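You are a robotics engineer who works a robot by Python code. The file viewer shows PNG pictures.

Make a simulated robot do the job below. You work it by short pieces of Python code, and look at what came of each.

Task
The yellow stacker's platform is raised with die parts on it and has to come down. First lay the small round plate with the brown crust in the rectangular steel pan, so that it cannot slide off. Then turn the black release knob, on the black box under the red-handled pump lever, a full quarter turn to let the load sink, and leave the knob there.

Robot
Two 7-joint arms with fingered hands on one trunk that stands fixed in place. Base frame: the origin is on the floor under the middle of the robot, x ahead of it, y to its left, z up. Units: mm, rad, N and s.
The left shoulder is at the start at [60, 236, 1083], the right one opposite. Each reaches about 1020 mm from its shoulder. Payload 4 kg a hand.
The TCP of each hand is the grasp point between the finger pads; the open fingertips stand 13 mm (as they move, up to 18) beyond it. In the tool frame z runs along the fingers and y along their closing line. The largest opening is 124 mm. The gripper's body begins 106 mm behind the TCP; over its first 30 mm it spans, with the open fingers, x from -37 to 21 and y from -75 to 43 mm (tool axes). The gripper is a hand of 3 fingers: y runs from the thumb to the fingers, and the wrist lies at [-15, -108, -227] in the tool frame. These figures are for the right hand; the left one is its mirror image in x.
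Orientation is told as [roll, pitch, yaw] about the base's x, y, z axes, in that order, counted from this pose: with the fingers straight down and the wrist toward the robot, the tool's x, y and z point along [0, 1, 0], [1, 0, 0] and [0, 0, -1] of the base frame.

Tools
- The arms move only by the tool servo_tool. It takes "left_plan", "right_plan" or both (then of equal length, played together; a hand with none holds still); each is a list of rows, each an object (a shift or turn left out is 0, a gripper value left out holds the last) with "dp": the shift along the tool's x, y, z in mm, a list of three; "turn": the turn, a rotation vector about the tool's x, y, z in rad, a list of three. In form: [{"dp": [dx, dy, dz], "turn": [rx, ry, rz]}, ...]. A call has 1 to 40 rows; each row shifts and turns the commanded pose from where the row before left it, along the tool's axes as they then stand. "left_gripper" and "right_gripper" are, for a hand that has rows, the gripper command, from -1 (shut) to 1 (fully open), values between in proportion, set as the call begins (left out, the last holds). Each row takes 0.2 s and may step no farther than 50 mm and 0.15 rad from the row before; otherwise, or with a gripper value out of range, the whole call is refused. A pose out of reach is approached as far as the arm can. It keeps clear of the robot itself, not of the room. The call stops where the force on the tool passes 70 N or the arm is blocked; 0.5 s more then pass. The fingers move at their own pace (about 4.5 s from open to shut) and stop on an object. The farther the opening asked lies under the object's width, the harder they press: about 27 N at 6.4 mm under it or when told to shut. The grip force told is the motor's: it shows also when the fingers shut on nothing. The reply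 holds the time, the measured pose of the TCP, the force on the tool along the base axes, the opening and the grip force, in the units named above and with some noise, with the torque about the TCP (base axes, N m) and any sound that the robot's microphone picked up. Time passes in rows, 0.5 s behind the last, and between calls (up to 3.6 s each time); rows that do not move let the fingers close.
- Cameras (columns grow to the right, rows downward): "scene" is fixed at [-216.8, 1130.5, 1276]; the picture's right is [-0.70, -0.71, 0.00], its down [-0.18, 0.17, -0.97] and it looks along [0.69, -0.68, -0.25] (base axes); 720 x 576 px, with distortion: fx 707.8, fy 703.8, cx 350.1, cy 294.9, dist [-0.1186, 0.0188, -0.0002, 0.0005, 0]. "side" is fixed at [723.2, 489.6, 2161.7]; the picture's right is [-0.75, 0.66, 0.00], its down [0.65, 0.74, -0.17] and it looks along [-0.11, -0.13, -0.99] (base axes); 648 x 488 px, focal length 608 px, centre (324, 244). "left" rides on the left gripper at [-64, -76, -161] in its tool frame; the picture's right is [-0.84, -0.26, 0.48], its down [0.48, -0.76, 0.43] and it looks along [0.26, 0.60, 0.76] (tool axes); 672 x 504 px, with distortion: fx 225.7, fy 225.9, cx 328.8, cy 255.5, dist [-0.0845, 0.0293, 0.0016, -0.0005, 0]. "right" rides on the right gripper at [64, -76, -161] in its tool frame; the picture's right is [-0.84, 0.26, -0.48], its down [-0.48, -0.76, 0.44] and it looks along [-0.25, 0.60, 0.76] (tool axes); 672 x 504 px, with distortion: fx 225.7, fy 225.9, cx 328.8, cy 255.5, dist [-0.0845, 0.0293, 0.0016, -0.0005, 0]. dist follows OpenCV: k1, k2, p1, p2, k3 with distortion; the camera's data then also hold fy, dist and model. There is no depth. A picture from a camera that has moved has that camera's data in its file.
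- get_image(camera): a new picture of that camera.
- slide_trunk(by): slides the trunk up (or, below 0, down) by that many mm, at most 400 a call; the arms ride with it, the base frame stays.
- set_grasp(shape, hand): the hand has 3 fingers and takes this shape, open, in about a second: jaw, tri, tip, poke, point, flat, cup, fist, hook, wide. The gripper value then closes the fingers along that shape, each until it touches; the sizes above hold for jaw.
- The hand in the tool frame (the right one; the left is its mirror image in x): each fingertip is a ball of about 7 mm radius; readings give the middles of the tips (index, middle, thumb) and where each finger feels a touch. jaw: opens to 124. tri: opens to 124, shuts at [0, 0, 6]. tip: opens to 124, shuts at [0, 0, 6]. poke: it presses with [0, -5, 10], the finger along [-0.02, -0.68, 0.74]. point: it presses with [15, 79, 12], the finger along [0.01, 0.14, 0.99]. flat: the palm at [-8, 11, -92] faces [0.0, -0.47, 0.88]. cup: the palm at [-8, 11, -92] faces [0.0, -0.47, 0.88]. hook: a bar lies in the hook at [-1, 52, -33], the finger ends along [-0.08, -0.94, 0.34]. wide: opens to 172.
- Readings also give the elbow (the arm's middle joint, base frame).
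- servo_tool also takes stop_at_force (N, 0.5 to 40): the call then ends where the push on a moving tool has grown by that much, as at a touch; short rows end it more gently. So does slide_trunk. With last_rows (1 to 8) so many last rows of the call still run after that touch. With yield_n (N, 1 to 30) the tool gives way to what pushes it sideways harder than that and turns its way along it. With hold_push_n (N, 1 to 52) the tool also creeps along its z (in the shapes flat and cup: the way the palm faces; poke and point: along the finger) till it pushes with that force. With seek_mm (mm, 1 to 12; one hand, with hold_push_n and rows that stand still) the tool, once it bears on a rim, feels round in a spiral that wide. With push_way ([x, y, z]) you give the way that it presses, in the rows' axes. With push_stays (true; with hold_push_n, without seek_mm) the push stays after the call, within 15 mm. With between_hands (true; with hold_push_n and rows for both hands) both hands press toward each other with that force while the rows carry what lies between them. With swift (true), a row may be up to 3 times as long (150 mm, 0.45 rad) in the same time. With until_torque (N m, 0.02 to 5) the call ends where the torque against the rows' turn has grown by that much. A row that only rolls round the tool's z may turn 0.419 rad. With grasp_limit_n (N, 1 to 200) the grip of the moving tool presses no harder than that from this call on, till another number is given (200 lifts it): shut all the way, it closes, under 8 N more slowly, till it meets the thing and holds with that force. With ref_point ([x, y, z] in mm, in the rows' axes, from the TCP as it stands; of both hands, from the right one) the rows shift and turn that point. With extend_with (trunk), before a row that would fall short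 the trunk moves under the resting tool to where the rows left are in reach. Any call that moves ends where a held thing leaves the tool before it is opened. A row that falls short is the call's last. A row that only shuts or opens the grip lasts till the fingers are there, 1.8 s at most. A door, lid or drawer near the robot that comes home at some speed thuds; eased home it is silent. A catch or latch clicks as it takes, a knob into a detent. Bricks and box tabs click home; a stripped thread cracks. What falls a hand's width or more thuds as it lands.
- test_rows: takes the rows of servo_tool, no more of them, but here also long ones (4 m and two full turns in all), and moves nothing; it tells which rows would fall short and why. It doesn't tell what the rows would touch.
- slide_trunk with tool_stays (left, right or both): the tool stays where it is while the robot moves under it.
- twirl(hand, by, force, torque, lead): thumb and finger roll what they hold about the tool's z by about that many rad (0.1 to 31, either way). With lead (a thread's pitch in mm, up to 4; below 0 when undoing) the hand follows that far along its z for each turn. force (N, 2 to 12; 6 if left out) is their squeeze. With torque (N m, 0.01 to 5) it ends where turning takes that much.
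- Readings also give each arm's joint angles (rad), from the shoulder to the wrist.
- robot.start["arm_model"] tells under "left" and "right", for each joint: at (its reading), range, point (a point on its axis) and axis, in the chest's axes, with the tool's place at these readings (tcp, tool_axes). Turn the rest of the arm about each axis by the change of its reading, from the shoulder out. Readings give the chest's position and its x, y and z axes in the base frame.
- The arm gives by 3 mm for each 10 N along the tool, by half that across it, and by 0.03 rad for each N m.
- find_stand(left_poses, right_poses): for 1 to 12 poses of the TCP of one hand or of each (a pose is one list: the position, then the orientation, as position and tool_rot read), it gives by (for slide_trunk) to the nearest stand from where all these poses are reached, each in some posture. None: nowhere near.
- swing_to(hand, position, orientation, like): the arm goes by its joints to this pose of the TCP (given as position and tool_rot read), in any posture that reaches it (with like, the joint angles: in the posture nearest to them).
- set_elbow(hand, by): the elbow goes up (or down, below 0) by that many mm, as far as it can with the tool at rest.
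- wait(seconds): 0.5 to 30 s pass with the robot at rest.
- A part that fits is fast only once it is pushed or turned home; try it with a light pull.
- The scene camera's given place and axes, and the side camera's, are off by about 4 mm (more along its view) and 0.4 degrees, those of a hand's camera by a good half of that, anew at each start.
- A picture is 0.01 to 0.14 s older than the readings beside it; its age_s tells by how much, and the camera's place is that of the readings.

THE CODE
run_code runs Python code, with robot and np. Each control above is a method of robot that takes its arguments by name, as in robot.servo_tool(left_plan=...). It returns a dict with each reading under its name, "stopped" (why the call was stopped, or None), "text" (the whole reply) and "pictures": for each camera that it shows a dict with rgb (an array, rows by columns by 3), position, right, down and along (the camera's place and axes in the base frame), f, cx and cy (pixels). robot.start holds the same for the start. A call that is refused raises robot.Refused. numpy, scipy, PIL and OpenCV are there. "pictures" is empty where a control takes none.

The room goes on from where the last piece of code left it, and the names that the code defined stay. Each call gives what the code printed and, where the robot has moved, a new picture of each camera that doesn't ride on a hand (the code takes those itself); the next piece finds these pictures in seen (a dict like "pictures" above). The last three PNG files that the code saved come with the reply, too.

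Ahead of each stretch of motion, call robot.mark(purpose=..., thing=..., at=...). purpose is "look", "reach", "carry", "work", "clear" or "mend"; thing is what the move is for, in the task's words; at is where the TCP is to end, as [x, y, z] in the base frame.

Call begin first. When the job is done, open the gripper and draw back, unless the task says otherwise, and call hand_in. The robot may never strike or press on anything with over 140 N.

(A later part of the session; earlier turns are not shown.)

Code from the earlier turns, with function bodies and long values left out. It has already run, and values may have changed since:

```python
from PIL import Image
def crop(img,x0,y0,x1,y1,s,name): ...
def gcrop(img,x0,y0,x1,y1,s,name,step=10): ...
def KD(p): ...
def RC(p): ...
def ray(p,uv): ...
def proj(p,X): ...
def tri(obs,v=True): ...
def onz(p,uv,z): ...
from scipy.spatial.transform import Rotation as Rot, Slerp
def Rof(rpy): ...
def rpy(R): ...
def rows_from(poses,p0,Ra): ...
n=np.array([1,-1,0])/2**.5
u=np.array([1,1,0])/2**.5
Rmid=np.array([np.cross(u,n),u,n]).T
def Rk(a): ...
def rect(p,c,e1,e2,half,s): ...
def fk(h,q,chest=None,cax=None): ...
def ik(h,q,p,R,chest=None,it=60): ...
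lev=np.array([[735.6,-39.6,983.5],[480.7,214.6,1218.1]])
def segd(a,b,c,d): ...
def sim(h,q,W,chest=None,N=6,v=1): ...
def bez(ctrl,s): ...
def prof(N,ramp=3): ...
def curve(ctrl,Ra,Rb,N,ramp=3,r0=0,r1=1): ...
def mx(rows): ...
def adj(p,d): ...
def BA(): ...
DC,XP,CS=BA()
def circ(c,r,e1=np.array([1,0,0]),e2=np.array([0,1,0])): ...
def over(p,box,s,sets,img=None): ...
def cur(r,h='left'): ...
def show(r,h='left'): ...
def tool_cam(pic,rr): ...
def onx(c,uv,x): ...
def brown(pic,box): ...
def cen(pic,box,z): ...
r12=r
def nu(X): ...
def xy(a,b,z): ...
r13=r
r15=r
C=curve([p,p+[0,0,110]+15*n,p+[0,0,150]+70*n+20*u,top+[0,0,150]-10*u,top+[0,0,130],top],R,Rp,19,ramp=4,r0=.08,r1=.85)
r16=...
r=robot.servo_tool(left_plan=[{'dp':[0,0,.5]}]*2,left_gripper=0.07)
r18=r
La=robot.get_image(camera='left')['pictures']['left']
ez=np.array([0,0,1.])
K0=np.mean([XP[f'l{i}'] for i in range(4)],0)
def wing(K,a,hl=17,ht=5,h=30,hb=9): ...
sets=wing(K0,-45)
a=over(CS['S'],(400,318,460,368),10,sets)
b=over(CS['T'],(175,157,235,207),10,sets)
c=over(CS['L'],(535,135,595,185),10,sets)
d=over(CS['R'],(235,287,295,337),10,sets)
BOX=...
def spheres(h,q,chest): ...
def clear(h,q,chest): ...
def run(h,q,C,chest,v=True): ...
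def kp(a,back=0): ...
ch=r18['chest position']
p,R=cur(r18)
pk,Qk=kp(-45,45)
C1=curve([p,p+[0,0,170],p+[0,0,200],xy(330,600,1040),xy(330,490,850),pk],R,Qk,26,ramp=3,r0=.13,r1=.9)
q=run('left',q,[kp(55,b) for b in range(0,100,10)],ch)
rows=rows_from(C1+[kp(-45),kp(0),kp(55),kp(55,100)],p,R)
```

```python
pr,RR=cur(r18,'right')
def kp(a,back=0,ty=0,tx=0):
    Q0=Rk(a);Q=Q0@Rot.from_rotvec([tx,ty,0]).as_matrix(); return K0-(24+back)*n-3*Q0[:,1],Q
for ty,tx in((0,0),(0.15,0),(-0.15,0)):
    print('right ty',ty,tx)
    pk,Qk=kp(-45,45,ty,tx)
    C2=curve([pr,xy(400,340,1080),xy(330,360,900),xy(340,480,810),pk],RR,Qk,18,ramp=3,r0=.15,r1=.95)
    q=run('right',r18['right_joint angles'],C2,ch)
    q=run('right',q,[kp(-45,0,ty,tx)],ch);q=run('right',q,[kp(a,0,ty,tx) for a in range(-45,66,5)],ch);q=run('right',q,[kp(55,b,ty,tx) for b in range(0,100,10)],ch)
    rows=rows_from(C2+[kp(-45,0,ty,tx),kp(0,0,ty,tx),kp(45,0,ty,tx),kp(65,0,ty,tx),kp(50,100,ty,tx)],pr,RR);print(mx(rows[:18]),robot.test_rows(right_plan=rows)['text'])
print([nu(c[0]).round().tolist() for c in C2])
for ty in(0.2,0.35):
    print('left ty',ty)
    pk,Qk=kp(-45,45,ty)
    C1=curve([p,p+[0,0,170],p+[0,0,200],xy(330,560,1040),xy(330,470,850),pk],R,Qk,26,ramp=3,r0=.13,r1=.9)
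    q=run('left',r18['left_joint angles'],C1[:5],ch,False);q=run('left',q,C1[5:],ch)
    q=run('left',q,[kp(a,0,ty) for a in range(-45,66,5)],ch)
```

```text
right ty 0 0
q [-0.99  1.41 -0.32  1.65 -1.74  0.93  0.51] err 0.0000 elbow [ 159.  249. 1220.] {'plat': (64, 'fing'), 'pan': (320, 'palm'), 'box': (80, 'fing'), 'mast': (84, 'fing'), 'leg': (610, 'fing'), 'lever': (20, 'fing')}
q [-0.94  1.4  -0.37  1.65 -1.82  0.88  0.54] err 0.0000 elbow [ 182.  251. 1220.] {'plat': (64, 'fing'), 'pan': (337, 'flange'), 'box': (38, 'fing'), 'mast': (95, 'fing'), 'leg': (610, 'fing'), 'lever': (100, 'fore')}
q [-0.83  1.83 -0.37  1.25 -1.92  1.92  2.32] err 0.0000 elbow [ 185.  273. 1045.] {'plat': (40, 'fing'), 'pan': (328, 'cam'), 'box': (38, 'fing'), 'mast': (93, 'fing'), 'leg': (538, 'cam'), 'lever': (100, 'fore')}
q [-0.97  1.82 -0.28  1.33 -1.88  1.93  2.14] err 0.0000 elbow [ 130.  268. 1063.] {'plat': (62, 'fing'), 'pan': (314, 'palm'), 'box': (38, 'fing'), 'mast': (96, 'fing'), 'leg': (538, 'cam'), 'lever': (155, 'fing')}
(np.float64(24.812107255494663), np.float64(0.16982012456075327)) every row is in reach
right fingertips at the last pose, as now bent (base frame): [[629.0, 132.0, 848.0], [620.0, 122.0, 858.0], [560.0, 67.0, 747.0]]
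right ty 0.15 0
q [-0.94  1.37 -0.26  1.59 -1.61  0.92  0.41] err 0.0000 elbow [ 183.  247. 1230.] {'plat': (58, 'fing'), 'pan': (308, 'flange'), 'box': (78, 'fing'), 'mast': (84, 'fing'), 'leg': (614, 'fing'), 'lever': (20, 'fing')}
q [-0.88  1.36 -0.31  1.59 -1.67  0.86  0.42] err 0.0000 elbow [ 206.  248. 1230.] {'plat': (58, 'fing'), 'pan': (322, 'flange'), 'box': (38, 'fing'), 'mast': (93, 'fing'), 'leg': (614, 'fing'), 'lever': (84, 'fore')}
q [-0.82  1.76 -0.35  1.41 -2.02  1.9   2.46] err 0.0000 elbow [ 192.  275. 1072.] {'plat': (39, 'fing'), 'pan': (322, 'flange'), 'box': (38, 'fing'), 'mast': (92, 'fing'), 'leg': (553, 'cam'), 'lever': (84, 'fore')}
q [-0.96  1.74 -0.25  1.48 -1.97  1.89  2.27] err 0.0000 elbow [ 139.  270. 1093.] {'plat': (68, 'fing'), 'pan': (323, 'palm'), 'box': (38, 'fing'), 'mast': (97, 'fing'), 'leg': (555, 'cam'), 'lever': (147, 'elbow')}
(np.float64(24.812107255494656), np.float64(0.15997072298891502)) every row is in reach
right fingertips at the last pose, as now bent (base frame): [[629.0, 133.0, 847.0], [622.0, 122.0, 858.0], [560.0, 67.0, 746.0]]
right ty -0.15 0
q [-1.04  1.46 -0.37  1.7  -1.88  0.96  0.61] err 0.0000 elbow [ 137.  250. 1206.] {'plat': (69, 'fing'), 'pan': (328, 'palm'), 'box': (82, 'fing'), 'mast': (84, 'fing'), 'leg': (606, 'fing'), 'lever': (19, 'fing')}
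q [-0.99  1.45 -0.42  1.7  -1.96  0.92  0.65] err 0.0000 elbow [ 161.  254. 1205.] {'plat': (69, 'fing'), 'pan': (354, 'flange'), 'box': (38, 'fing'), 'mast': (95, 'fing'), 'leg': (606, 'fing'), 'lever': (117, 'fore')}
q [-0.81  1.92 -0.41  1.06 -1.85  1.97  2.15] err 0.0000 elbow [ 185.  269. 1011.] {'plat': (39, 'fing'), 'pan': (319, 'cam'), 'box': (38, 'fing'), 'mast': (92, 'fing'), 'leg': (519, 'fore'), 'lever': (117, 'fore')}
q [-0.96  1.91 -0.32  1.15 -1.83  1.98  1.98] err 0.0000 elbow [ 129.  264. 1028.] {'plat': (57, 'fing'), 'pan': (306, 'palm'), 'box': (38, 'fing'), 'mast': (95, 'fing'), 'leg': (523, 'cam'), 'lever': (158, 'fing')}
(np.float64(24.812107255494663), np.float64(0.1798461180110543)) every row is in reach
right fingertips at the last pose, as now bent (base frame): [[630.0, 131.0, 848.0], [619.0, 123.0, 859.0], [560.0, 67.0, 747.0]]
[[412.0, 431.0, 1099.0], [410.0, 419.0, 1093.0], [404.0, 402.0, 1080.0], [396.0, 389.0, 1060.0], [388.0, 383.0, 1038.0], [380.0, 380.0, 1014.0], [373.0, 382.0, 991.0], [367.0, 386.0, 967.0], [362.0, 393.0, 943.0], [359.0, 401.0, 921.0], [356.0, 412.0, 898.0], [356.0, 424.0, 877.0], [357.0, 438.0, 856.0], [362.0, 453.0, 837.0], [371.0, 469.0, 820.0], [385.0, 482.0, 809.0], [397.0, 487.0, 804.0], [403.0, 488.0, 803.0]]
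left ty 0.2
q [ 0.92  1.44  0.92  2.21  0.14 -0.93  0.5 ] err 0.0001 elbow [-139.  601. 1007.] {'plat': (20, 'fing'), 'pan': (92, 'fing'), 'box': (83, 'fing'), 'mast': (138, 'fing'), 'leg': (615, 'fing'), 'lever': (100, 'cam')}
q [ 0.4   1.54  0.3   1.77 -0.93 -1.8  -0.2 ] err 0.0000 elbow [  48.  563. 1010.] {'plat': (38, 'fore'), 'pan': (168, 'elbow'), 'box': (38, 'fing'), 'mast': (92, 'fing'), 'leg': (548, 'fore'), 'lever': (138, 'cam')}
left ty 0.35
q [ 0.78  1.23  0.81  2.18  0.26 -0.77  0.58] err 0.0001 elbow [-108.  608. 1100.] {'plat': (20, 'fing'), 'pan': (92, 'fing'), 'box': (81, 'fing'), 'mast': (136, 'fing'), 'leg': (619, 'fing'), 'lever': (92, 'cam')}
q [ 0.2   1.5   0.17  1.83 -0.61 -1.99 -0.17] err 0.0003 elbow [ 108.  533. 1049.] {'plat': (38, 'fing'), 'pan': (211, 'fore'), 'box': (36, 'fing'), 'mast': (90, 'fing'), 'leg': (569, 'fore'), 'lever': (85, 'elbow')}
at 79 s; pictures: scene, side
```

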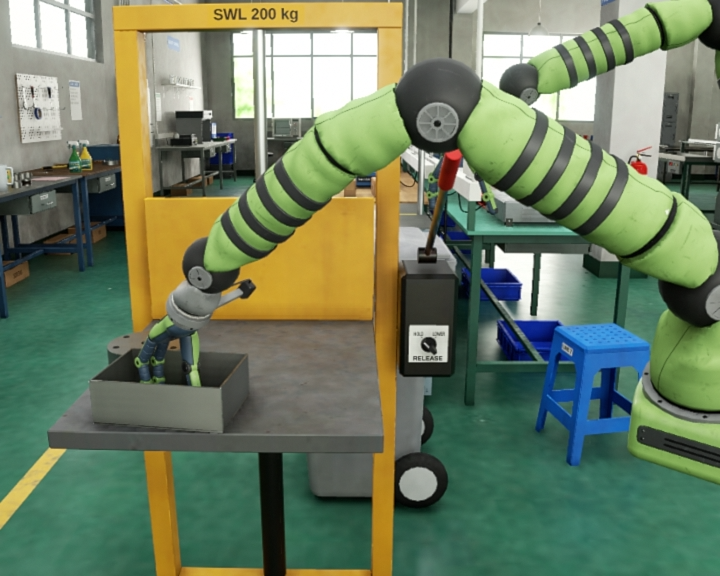

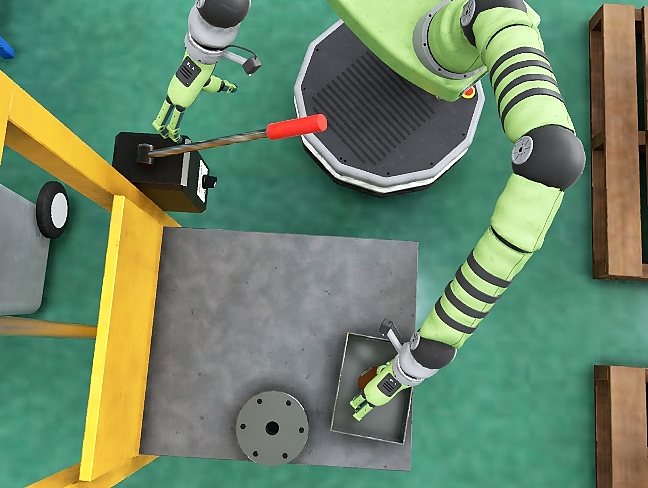

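```python
p,R=cur(r18)
e=np.array([600,545,1015.])
robot.mark(purpose='clear',thing='small round plate with the brown crust',at=e.tolist())
rows=rows_from(curve([p,p+[0,0,110],p+[0,0,150],e],R,Rof([0,0,0]),9,ramp=3,r0=.4),p,R);print(mx(rows))
r=robot.servo_tool(left_plan=rows);show(r);r19=r
La=robot.get_image(camera='left')['pictures']['left'];L19=La
Image.fromarray(La['rgb']).resize((1344,1008),Image.BICUBIC).save('f2.png')
pr,RR=cur(r19,'right');ch=r19['chest position']
pk,Qk=kp(-45,42)
C2=curve([pr,xy(405,330,1110),xy(340,330,900),xy(330,470,805),pk],RR,Qk,21,ramp=3,r0=.1,r1=.97)
q=r19['right_joint angles']
for w,Q in C2:
    q,e=ik('right',q,w,Q,ch)
    sp=spheres('right',q,ch)+[(w+Q@np.array(v),9,'tip') for v in([8,69,5],[-9,69,5],[0,-69,2],[-12,82,-45],[12,72,-40])]
    d={}
    for X,rr,nm in sp: d[nm]=min(d.get(nm,999),round(np.linalg.norm(np.linspace(*lev,60)-X,axis=1).min()-rr-16))
    print(nu(w).round(),d,clear('right',q,ch)['box'])
rows=rows_from(C2,pr,RR);print(mx(rows))
```

```text
(np.float64(35.686793352011264), np.float64(0.03627498640467736))
t: 80.9
left_position: [600.3, 545.6, 1015.3]
left_tool_rot: [-0.001, 0.0, 0.001]
left_force: [-0.7, 0.0, -0.3]
left_wrist_torque: [-0.03, -0.01, 0.02]
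left_opening: 92.6
left_grasp_force: 0.1
left_shape: wide
left_fingertips: [[-8.1, 53.0, 4.9], [9.5, 53.4, 5.1], [0.2, -54.0, 3.6]]
left_joint angles: [0.74, 0.271, 0.264, 1.716, -0.033, 0.442, -0.606]
left_elbow: [173.3, 447.3, 1404.5]
left joints allow a turn about the tool's z of: [2.094, -3.316]
chest position: [1.6, 0.6, 1083.5]
stopped None
[ 413.  432. 1100.] {'upper': 474, 'elbow': 469, 'fore': 164, 'flange': 120, 'palm': 62, 'fing': 40, 'cam': 85, 'thumb': 67, 'tip': 19} (151, 'fing')
[ 411.  420. 1099.] {'upper': 482, 'elbow': 480, 'fore': 171, 'flange': 127, 'palm': 65, 'fing': 43, 'cam': 90, 'thumb': 76, 'tip': 20} (151, 'fing')
[ 407.  401. 1092.] {'upper': 492, 'elbow': 494, 'fore': 178, 'flange': 134, 'palm': 68, 'fing': 45, 'cam': 96, 'thumb': 87, 'tip': 24} (144, 'fing')
[ 401.  386. 1078.] {'upper': 492, 'elbow': 494, 'fore': 169, 'flange': 127, 'palm': 61, 'fing': 39, 'cam': 89, 'thumb': 93, 'tip': 27} (132, 'fing')
[ 395.  375. 1060.] {'upper': 485, 'elbow': 484, 'fore': 153, 'flange': 114, 'palm': 50, 'fing': 32, 'cam': 81, 'thumb': 96, 'tip': 28} (117, 'fing')
[ 388.  369. 1040.] {'upper': 473, 'elbow': 468, 'fore': 134, 'flange': 99, 'palm': 41, 'fing': 28, 'cam': 79, 'thumb': 98, 'tip': 23} (103, 'fing')
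[ 382.  367. 1019.] {'upper': 456, 'elbow': 447, 'fore': 116, 'flange': 85, 'palm': 37, 'fing': 31, 'cam': 85, 'thumb': 102, 'tip': 23} (90, 'fing')
[376. 368. 997.] {'upper': 434, 'elbow': 421, 'fore': 100, 'flange': 73, 'palm': 42, 'fing': 42, 'cam': 99, 'thumb': 108, 'tip': 31} (83, 'fing')
[371. 370. 976.] {'upper': 406, 'elbow': 393, 'fore': 88, 'flange': 67, 'palm': 51, 'fing': 60, 'cam': 119, 'thumb': 116, 'tip': 50} (82, 'fing')
[366. 375. 955.] {'upper': 375, 'elbow': 362, 'fore': 84, 'flange': 69, 'palm': 65, 'fing': 81, 'cam': 143, 'thumb': 126, 'tip': 75} (87, 'fing')
[362. 382. 934.] {'upper': 343, 'elbow': 330, 'fore': 89, 'flange': 77, 'palm': 85, 'fing': 104, 'cam': 168, 'thumb': 138, 'tip': 103} (97, 'fing')
[359. 390. 914.] {'upper': 312, 'elbow': 299, 'fore': 99, 'flange': 92, 'palm': 108, 'fing': 128, 'cam': 193, 'thumb': 151, 'tip': 131} (106, 'fing')
[357. 400. 894.] {'upper': 281, 'elbow': 268, 'fore': 105, 'flange': 111, 'palm': 131, 'fing': 152, 'cam': 218, 'thumb': 165, 'tip': 160} (113, 'fing')
[356. 412. 875.] {'upper': 253, 'elbow': 240, 'fore': 109, 'flange': 132, 'palm': 153, 'fing': 175, 'cam': 240, 'thumb': 179, 'tip': 181} (118, 'fing')
[357. 425. 857.] {'upper': 227, 'elbow': 214, 'fore': 111, 'flange': 154, 'palm': 175, 'fing': 197, 'cam': 260, 'thumb': 192, 'tip': 200} (122, 'fing')
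[360. 439. 840.] {'upper': 206, 'elbow': 193, 'fore': 112, 'flange': 175, 'palm': 196, 'fing': 217, 'cam': 277, 'thumb': 204, 'tip': 198} (122, 'fing')
[365. 454. 825.] {'upper': 188, 'elbow': 175, 'fore': 112, 'flange': 193, 'palm': 214, 'fing': 233, 'cam': 290, 'thumb': 214, 'tip': 194} (118, 'fing')
[375. 470. 813.] {'upper': 175, 'elbow': 162, 'fore': 111, 'flange': 207, 'palm': 227, 'fing': 245, 'cam': 297, 'thumb': 220, 'tip': 188} (110, 'fing')
[389. 482. 806.] {'upper': 168, 'elbow': 155, 'fore': 112, 'flange': 214, 'palm': 232, 'fing': 249, 'cam': 296, 'thumb': 220, 'tip': 179} (97, 'fing')
[401. 487. 804.] {'upper': 164, 'elbow': 151, 'fore': 110, 'flange': 212, 'palm': 229, 'fing': 247, 'cam': 291, 'thumb': 216, 'tip': 172} (85, 'fing')
[406. 488. 803.] {'upper': 164, 'elbow': 151, 'fore': 109, 'flange': 209, 'palm': 227, 'fing': 244, 'cam': 289, 'thumb': 214, 'tip': 169} (80, 'fing')
(np.float64(22.15351039569895), np.float64(0.13069614783786135))
at 81 s; pictures: scene, side, f2.png
```

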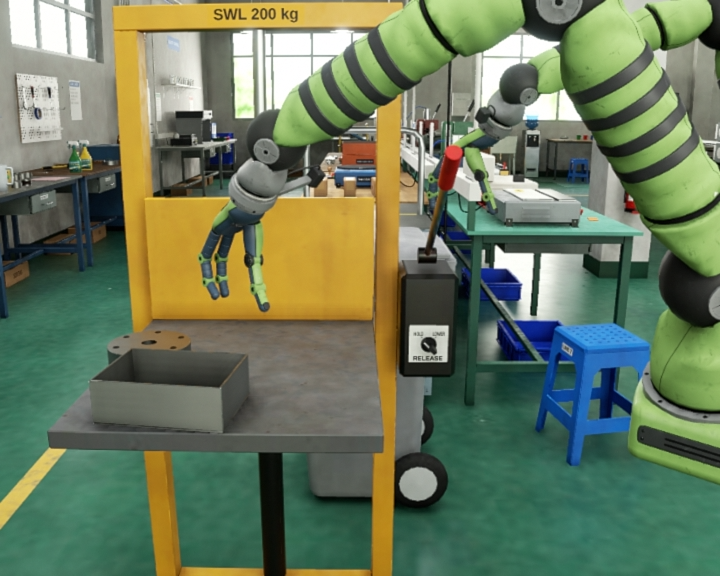

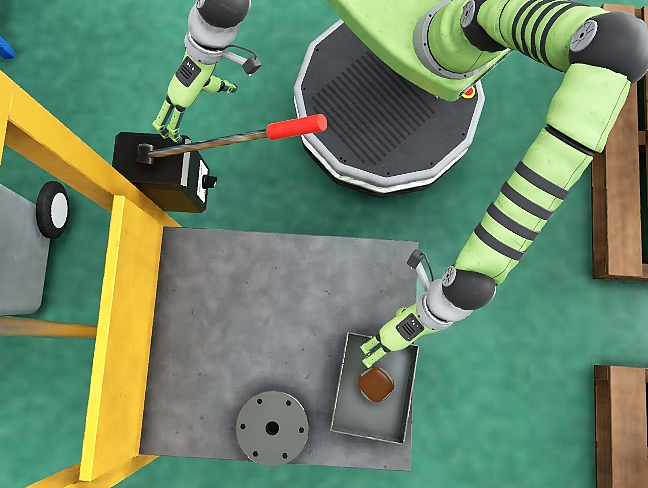

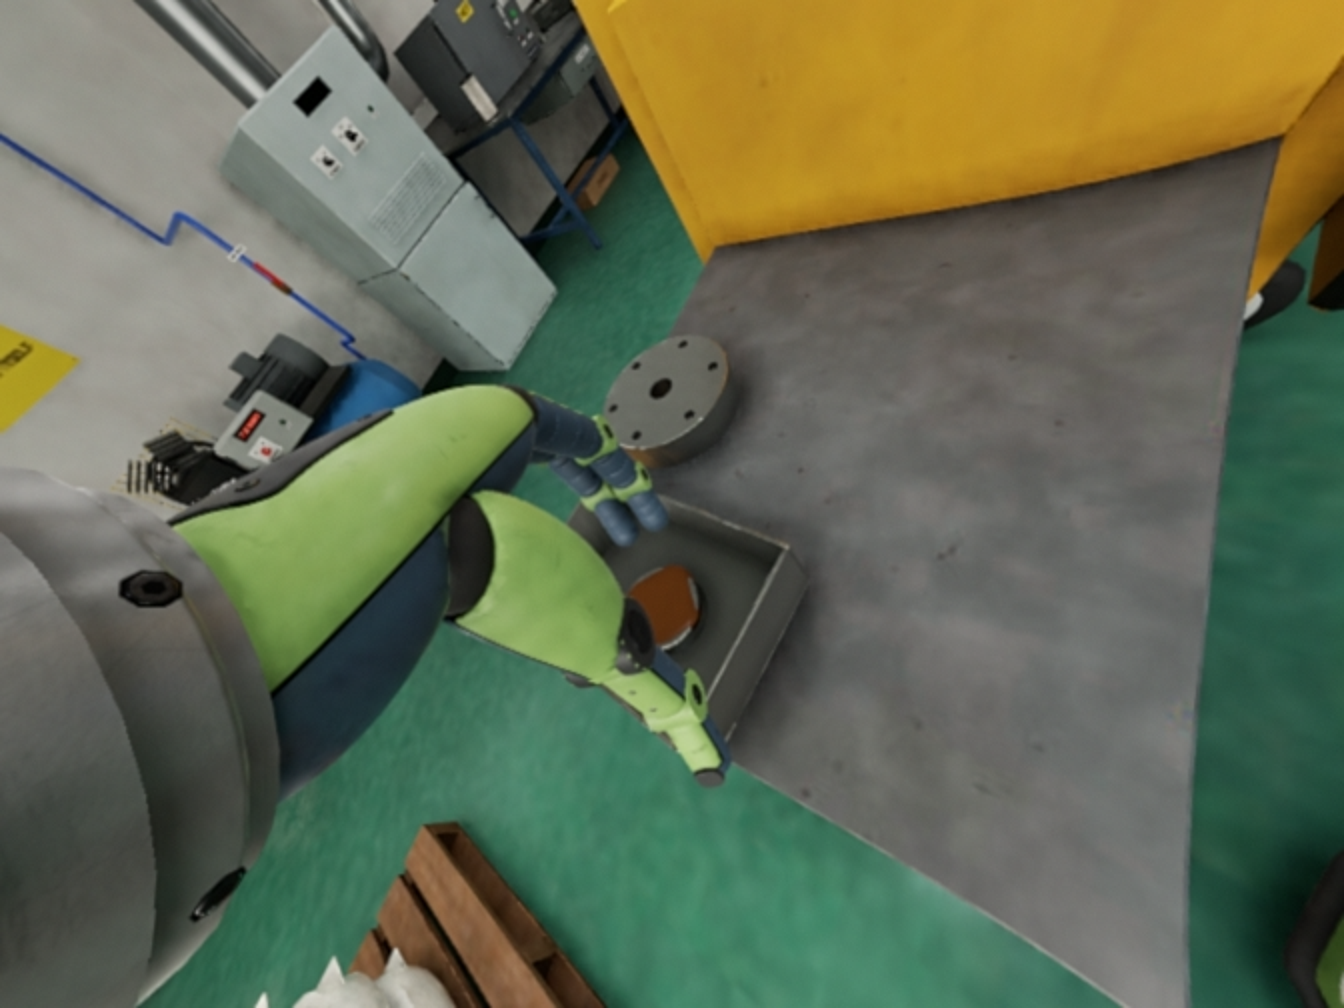

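```python
C2=curve([pr,xy(398,300,1120),xy(340,310,900),xy(330,470,805),pk],RR,Qk,20,ramp=3,r0=.1,r1=.97)
run('right',r19['right_joint angles'],C2[2:],ch)
rows=rows_from(C2,pr,RR);print(mx(rows))
t=robot.test_rows(right_plan=rows_from(C2+[kp(-45),kp(0),kp(45),kp(65),kp(50,100)],pr,RR))['text'];print(t)
if t.startswith('every'):
    robot.mark(purpose='reach',thing='black release knob',at=kp(-45)[0].tolist())
    r=robot.servo_tool(right_plan=rows,right_gripper=-0.35);show(r,'right');r20=r;print(pk,rpy(Qk))
    Ra=robot.get_image(camera='right')['pictures']['right'];Sa=robot.get_image(camera='scene')['pictures']['scene']
    Ra_=adj(Ra,DC['right'])
    p,R=cur(r,'right');ft=np.array([p+R@f for f in r['right_fingertips']])
    sets=wing(K0,-45)+[np.array([XP[f'l{i}'] for i in range(4)]),ft]
    Image.fromarray(np.hstack([over(Ra_,(220,240,380,400),6,sets),over(CS['S'],(390,305,470,385),12,sets,Sa['rgb'])])).save('f3.png')
```

```text
q [-0.97  1.41 -0.31  1.64 -1.76  0.94  0.51] err 0.0000 elbow [ 166.  249. 1220.] {'plat': (64, 'fing'), 'pan': (323, 'palm'), 'box': (80, 'fing'), 'mast': (115, 'fing'), 'leg': (610, 'fing'), 'lever': (44, 'fing')}
(np.float64(24.93789281583595), np.float64(0.13820742070210593))
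every row is in reach
right fingertips at the last pose, as now bent (base frame): [[629.0, 132.0, 848.0], [620.0, 122.0, 859.0], [560.0, 67.0, 747.0]]
t: 86.1
right_position: [629.1, 57.7, 804.4]
right_tool_rot: [-1.568, 0.787, 0.787]
right_force: [-0.4, 0.2, -0.2]
right_wrist_torque: [-0.01, -0.05, 0.03]
right_opening: 40.7
right_grasp_force: 0.0
right_shape: jaw
right_fingertips: [[8.3, 27.3, 6.5], [-8.5, 26.6, 4.6], [-1.3, -28.0, 6.7]]
right_joint angles: [-0.977, 1.395, -0.304, 1.665, -1.763, 0.946, 0.518]
right_elbow: [292.2, 55.2, 1224.5]
right joints allow a turn about the tool's z of: [2.618, -2.094]
chest position: [2.4, 1.5, 1082.6]
stopped None
[632.092  58.587 803.368] [-1.571  0.785  0.785]
at 86 s; pictures: scene, side, f3.png
```

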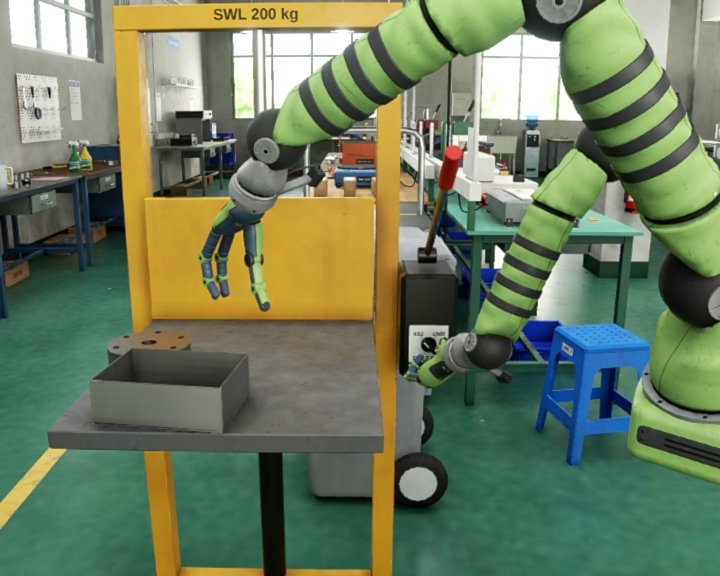

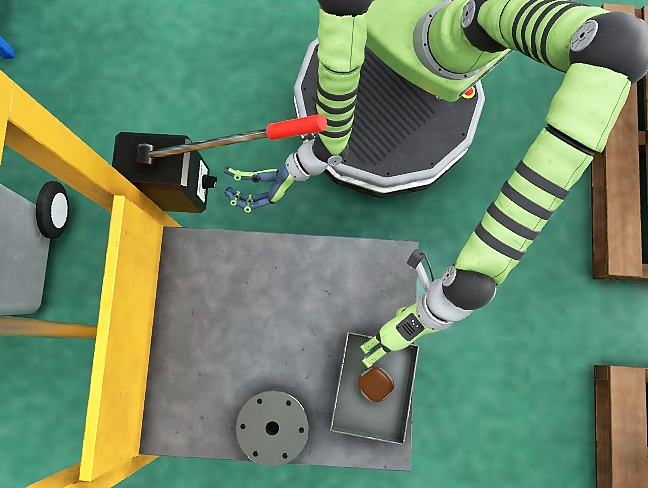

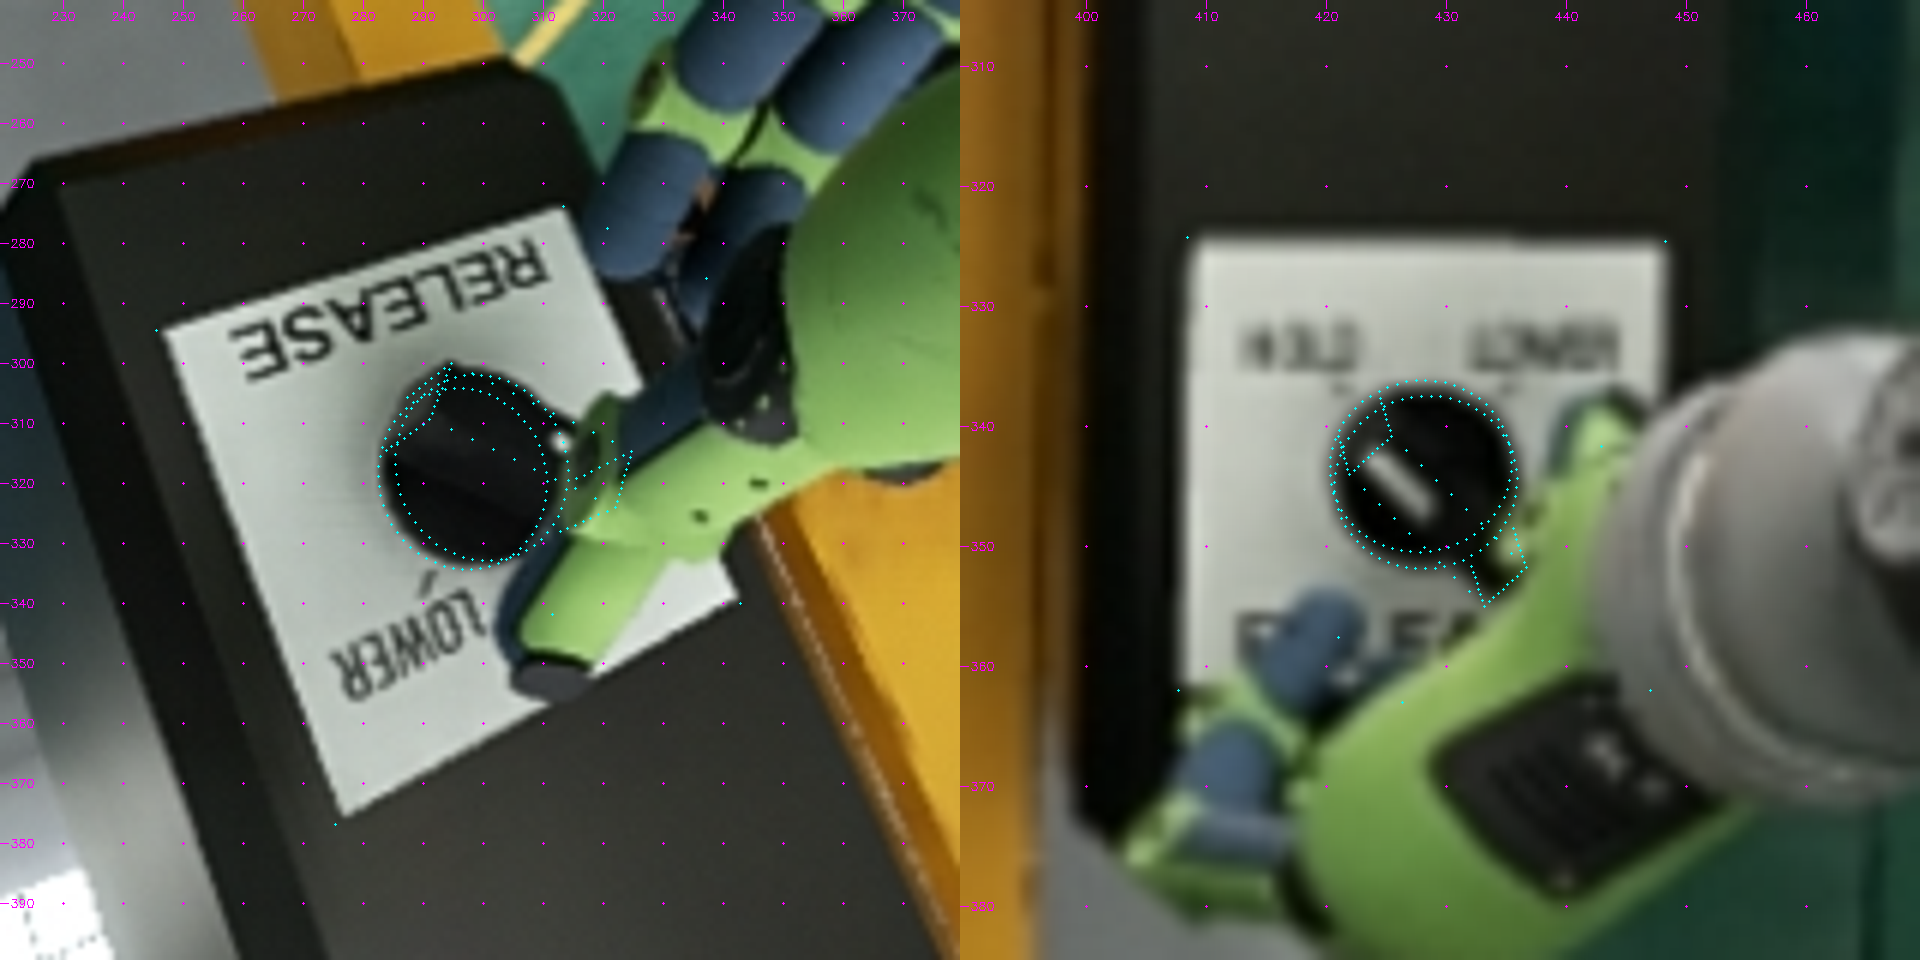

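```python
p,R=cur(r20,'right');pg,Qg=kp(-45,-0.5)
r=robot.servo_tool(right_plan=rows_from(curve([p,pg-15*n,pg],R,Qg,5,ramp=2),p,R));show(r,'right');print(pg)
if np.linalg.norm(cur(r,'right')[0]-pg)<2.5 and np.linalg.norm(r['right_force'])<4:
    r=robot.servo_tool(right_plan=[{}]*2,right_gripper=-1,grasp_limit_n=200);show(r,'right')
r21=r
def kview(name,a):
    Ra=robot.get_image(camera='right')['pictures']['right'];Sa=robot.get_image(camera='scene')['pictures']['scene']
    sets=wing(K0,a)
    Image.fromarray(np.hstack([over(adj(Ra,DC['right']),(230,230,390,390),6,sets),over(CS['S'],(390,305,470,385),12,sets,Sa['rgb'])])).save(name)
kview('f4.png',-45)
p,R=cur(r,'right');print('knob axis in tool',R.T@(K0-p))
```

```text
t: 87.4
right_position: [663.0, 29.6, 803.4]
right_tool_rot: [-1.568, 0.787, 0.787]
right_force: [0.1, 0.1, 1.1]
right_wrist_torque: [-0.04, 0.01, -0.01]
right_opening: 40.7
right_grasp_force: 0.1
right_shape: jaw
right_fingertips: [[8.3, 27.3, 6.5], [-8.5, 26.6, 4.6], [-1.3, -28.0, 6.7]]
right_joint angles: [-0.923, 1.389, -0.346, 1.655, -1.831, 0.899, 0.536]
right_elbow: [311.0, 40.9, 1219.1]
right joints allow a turn about the tool's z of: [2.618, -2.094]
chest position: [2.6, 1.4, 1082.6]
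stopped None
[662.144  28.535 803.368]
t: 89.4
right_position: [661.7, 30.0, 803.2]
right_tool_rot: [-1.567, 0.783, 0.788]
right_force: [-1.6, 1.8, 0.5]
right_mean force: [-0.51, 0.6, 0.14]
right_wrist_torque: [-0.01, 0.01, 0.0]
right_opening: 12.6
right_grasp_force: 12.2
right_shape: jaw
right_fingertips: [[7.8, 13.0, 6.4], [-9.1, 13.0, 5.2], [-0.3, -13.7, 8.7]]
right_touch: [[8.0, 7.5, 4.6], [-8.5, 7.9, 5.0], [1.5, -5.9, -0.9]]
right_joint angles: [-0.923, 1.389, -0.346, 1.655, -1.831, 0.899, 0.536]
right_elbow: [309.1, 43.6, 1222.1]
right joints allow a turn about the tool's z of: [2.618, -2.094]
chest position: [2.5, 1.6, 1082.6]
stopped None
knob axis in tool [ 0.349  2.324 24.855]
at 89 s; pictures: scene, side, f4.png
```

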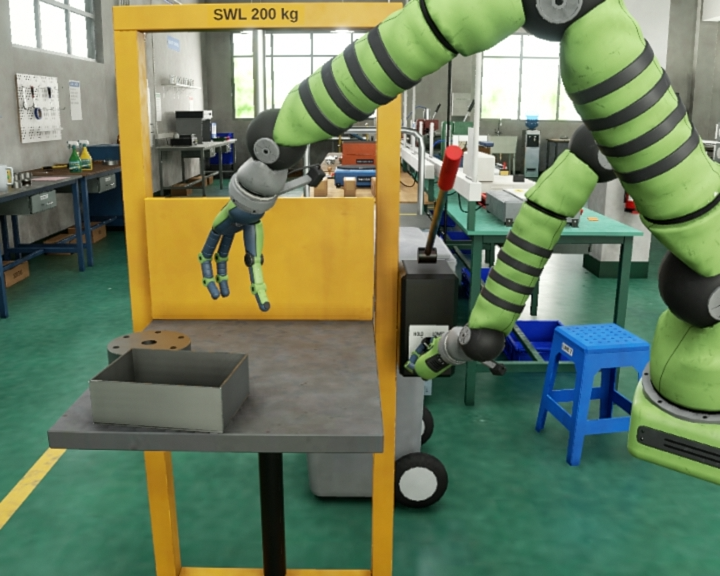

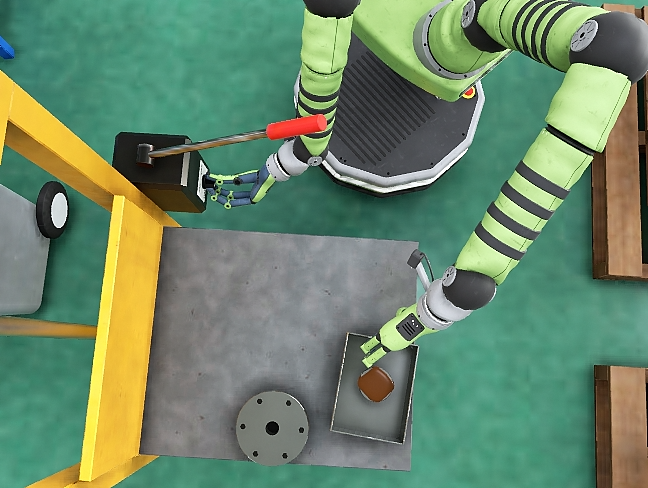

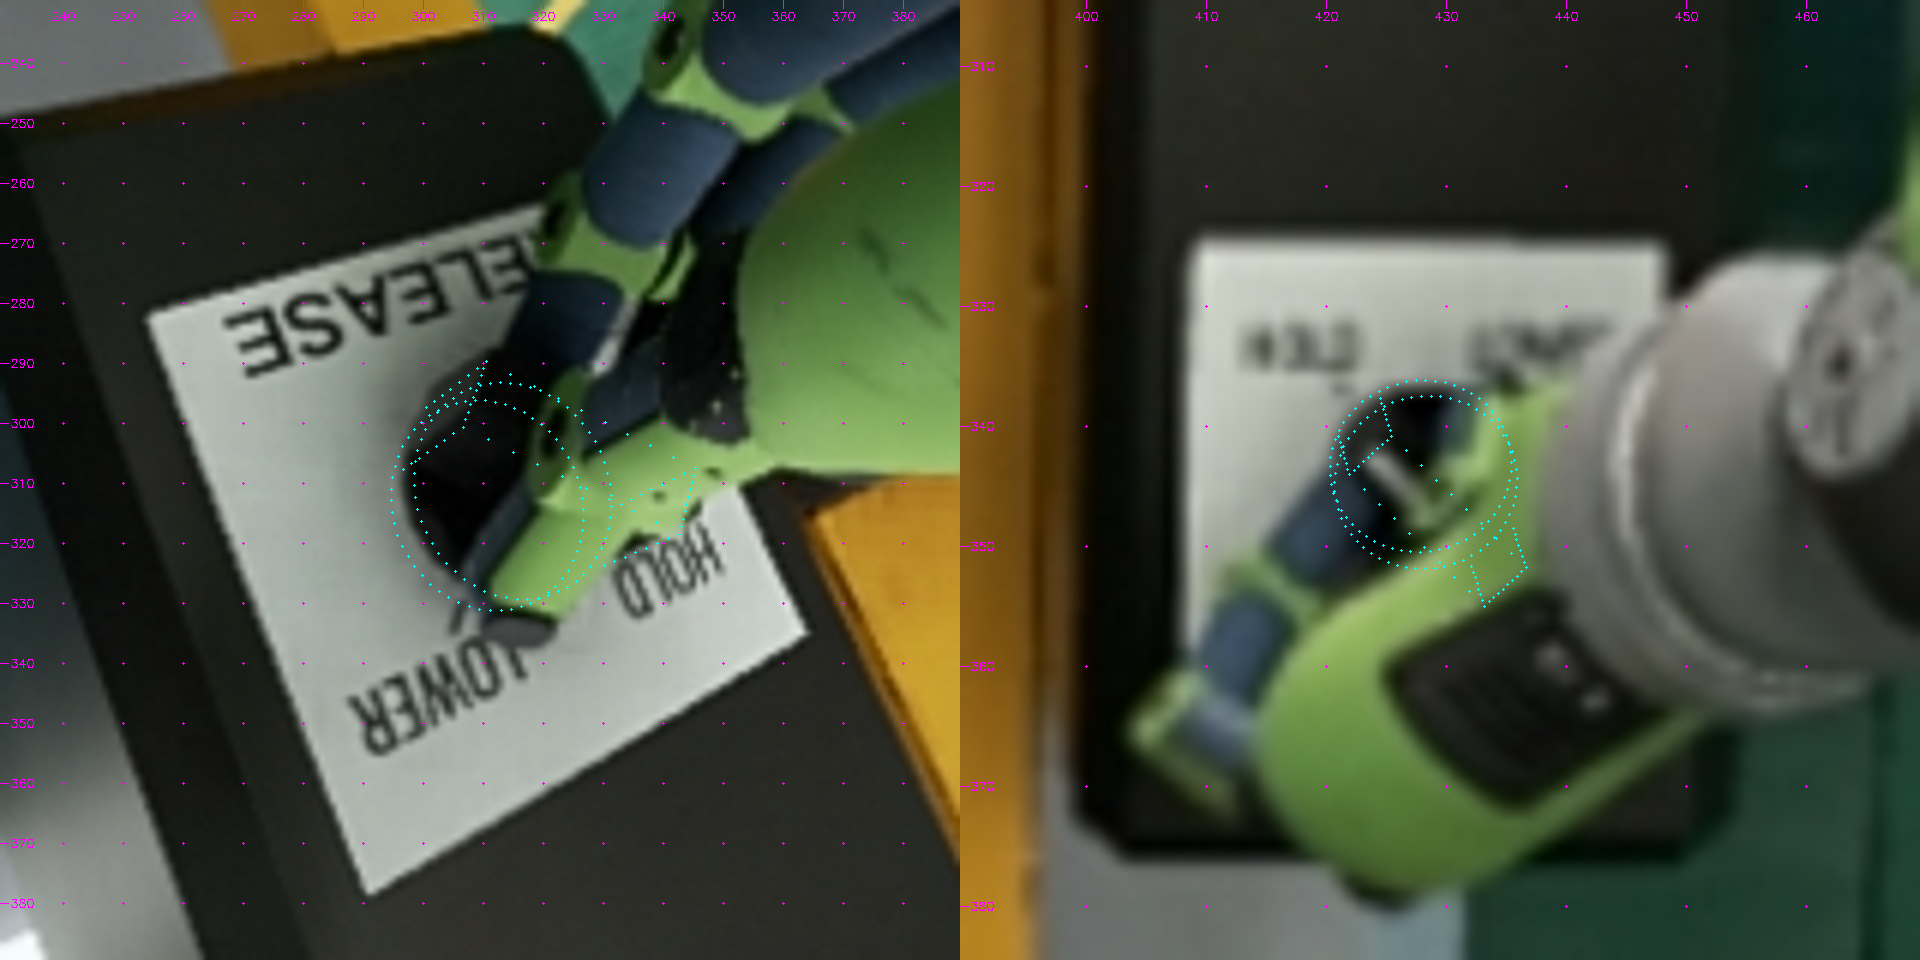

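```python
robot.mark(purpose='work',thing='black release knob',at=kp(45)[0].tolist())
f=np.diff(np.r_[0,prof(14,3)])*1.63
r=robot.servo_tool(right_plan=[{'turn':[0,0,float(x)]} for x in f],ref_point=[0.3,2.2,0],until_torque=0.6);show(r,'right');r22=r
p,R=cur(r,'right');ang=np.degrees(Rot.from_matrix(Rmid.T@R).as_rotvec());print(ang,'knob axis in tool',R.T@(K0-p))
kview('f5.png',45)
```

```text
t: 92.8
right_position: [661.9, 29.9, 799.4]
right_tool_rot: [-1.582, -0.84, 0.8]
right_force: [-9.9, -0.9, 0.2]
right_wrist_torque: [-0.13, -0.12, 0.16]
right_opening: 11.6
right_grasp_force: 26.7
right_shape: jaw
right_fingertips: [[8.1, 11.4, 3.4], [-9.4, 12.7, 5.7], [-1.4, -11.9, 8.1]]
right_touch: [[7.1, 7.3, 4.9], [-10.2, 7.7, 5.4], [0.1, -3.8, -5.2]]
right_joint angles: [-0.901, 1.77, -0.415, 1.424, -1.958, 1.775, 2.152]
right_elbow: [309.6, 75.5, 1075.4]
right joints allow a turn about the tool's z of: [1.047, -3.84]
chest position: [2.1, 1.5, 1082.6]
heard: click
stopped None
[-0.517 -0.252 48.131] knob axis in tool [-0.235  2.022 24.659]
at 94 s; pictures: scene, side, f5.png
```

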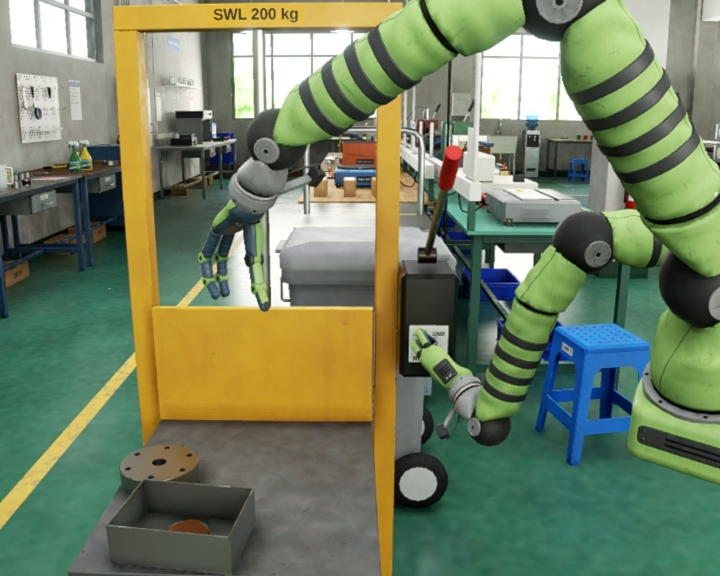

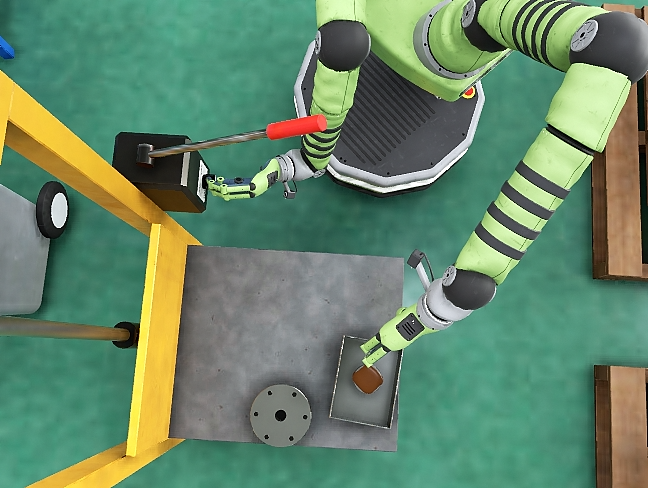

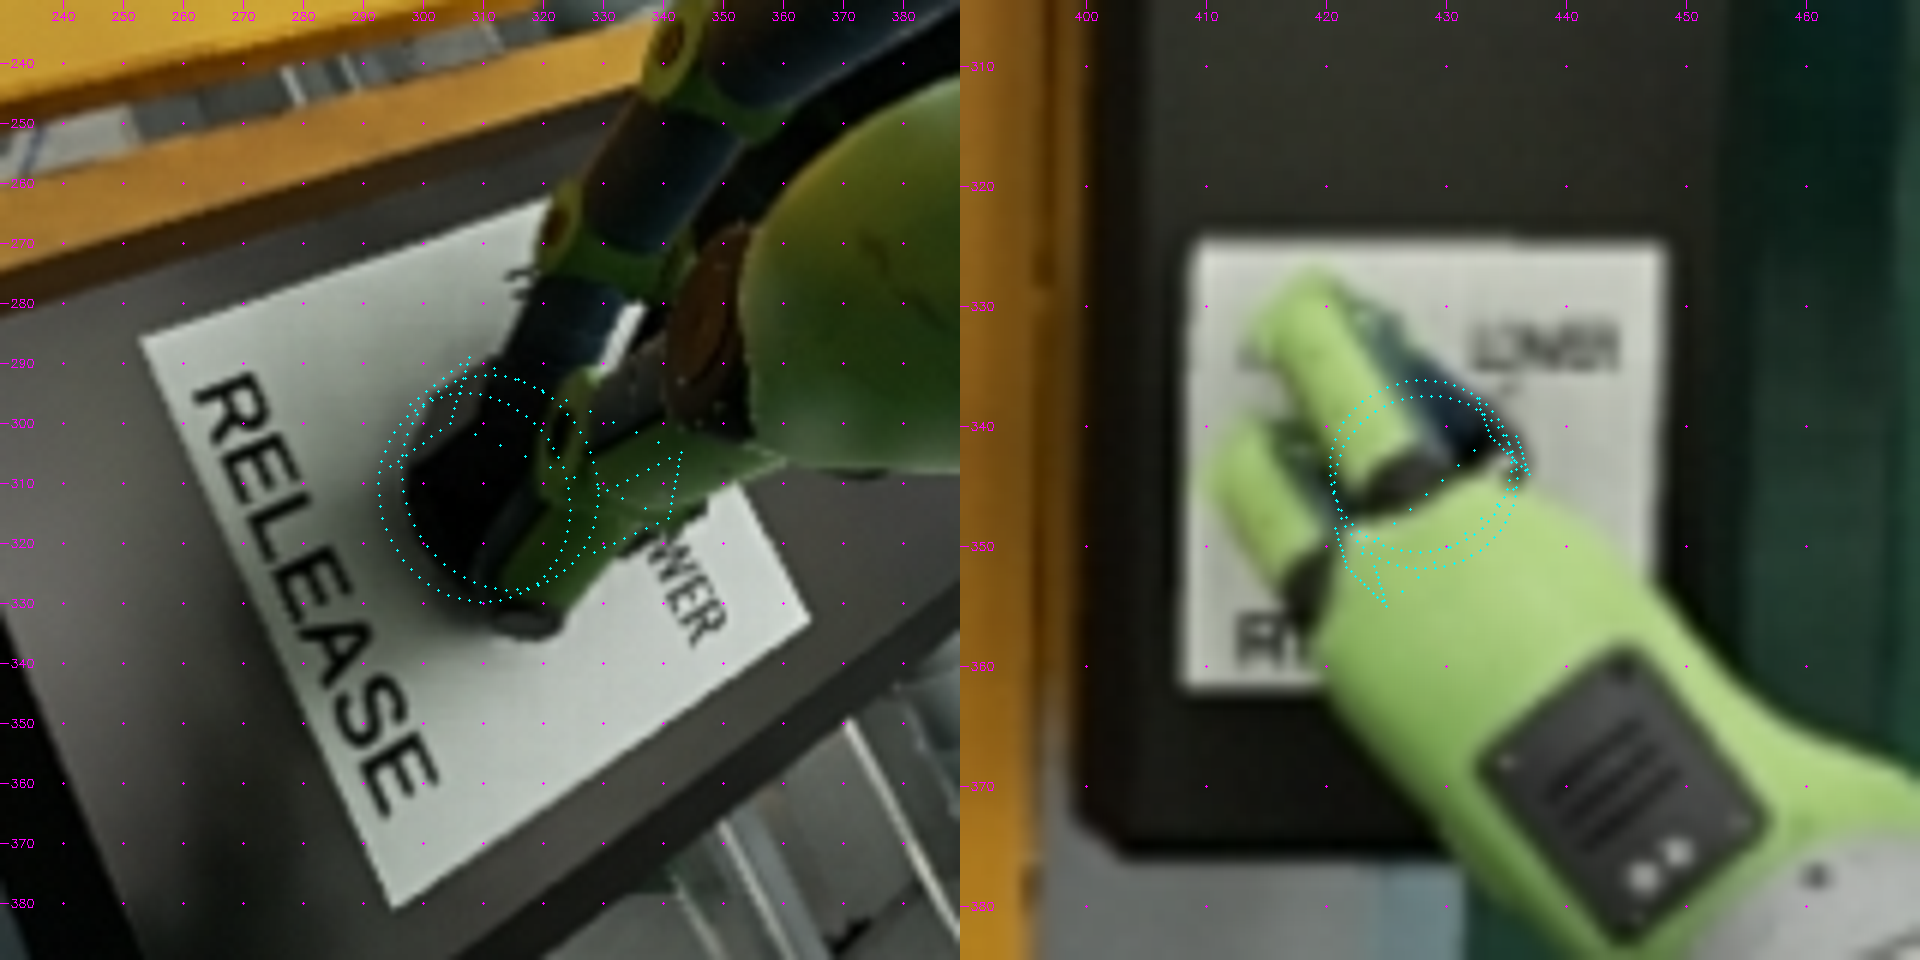

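```python
p,R=cur(r22,'right');e=p-130*n
C=curve([p,e],R,R,7,ramp=3)
rows=[{'dp':[0,0,-.3]}]*3+rows_from(C,p,R)
t=robot.test_rows(right_plan=rows)['text'];print(t);run('right',r22['right_joint angles'],C,ch)
if t.startswith('every'):
    robot.mark(purpose='clear',thing='black release knob',at=e.tolist())
    r=robot.servo_tool(right_plan=rows,right_gripper=1);show(r,'right')
    kview('f6.png',45)
```

```text
every row is in reach
right fingertips at the last pose, as now bent (base frame): [[582.0, 127.0, 806.0], [576.0, 119.0, 816.0], [571.0, 110.0, 793.0]]
q [-1.06  1.81 -0.27  1.35 -1.85  1.88  2.02] err 0.0000 elbow [  98.  259. 1072.] {'plat': (57, 'fing'), 'pan': (296, 'fing'), 'box': (47, 'fing'), 'mast': (103, 'fing'), 'leg': (538, 'cam'), 'lever': (163, 'fing')}
t: 100.8
right_position: [570.1, 122.1, 800.3]
right_tool_rot: [-1.57, -0.848, 0.784]
right_force: [-0.4, 0.6, -0.6]
right_wrist_torque: [0.01, 0.01, 0.03]
right_opening: 123.5
right_grasp_force: 0.0
right_shape: jaw
right_fingertips: [[8.3, 68.0, 4.4], [-9.4, 69.7, 4.3], [0.8, -68.7, 2.4]]
right_joint angles: [-1.148, 1.833, -0.361, 1.358, -1.724, 1.789, 2.049]
right_elbow: [227.0, 128.4, 1071.7]
right joints allow a turn about the tool's z of: [0.698, -3.491]
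chest position: [0.7, 3.3, 1084.7]
stopped None
at 101 s; pictures: scene, side, f6.png
```

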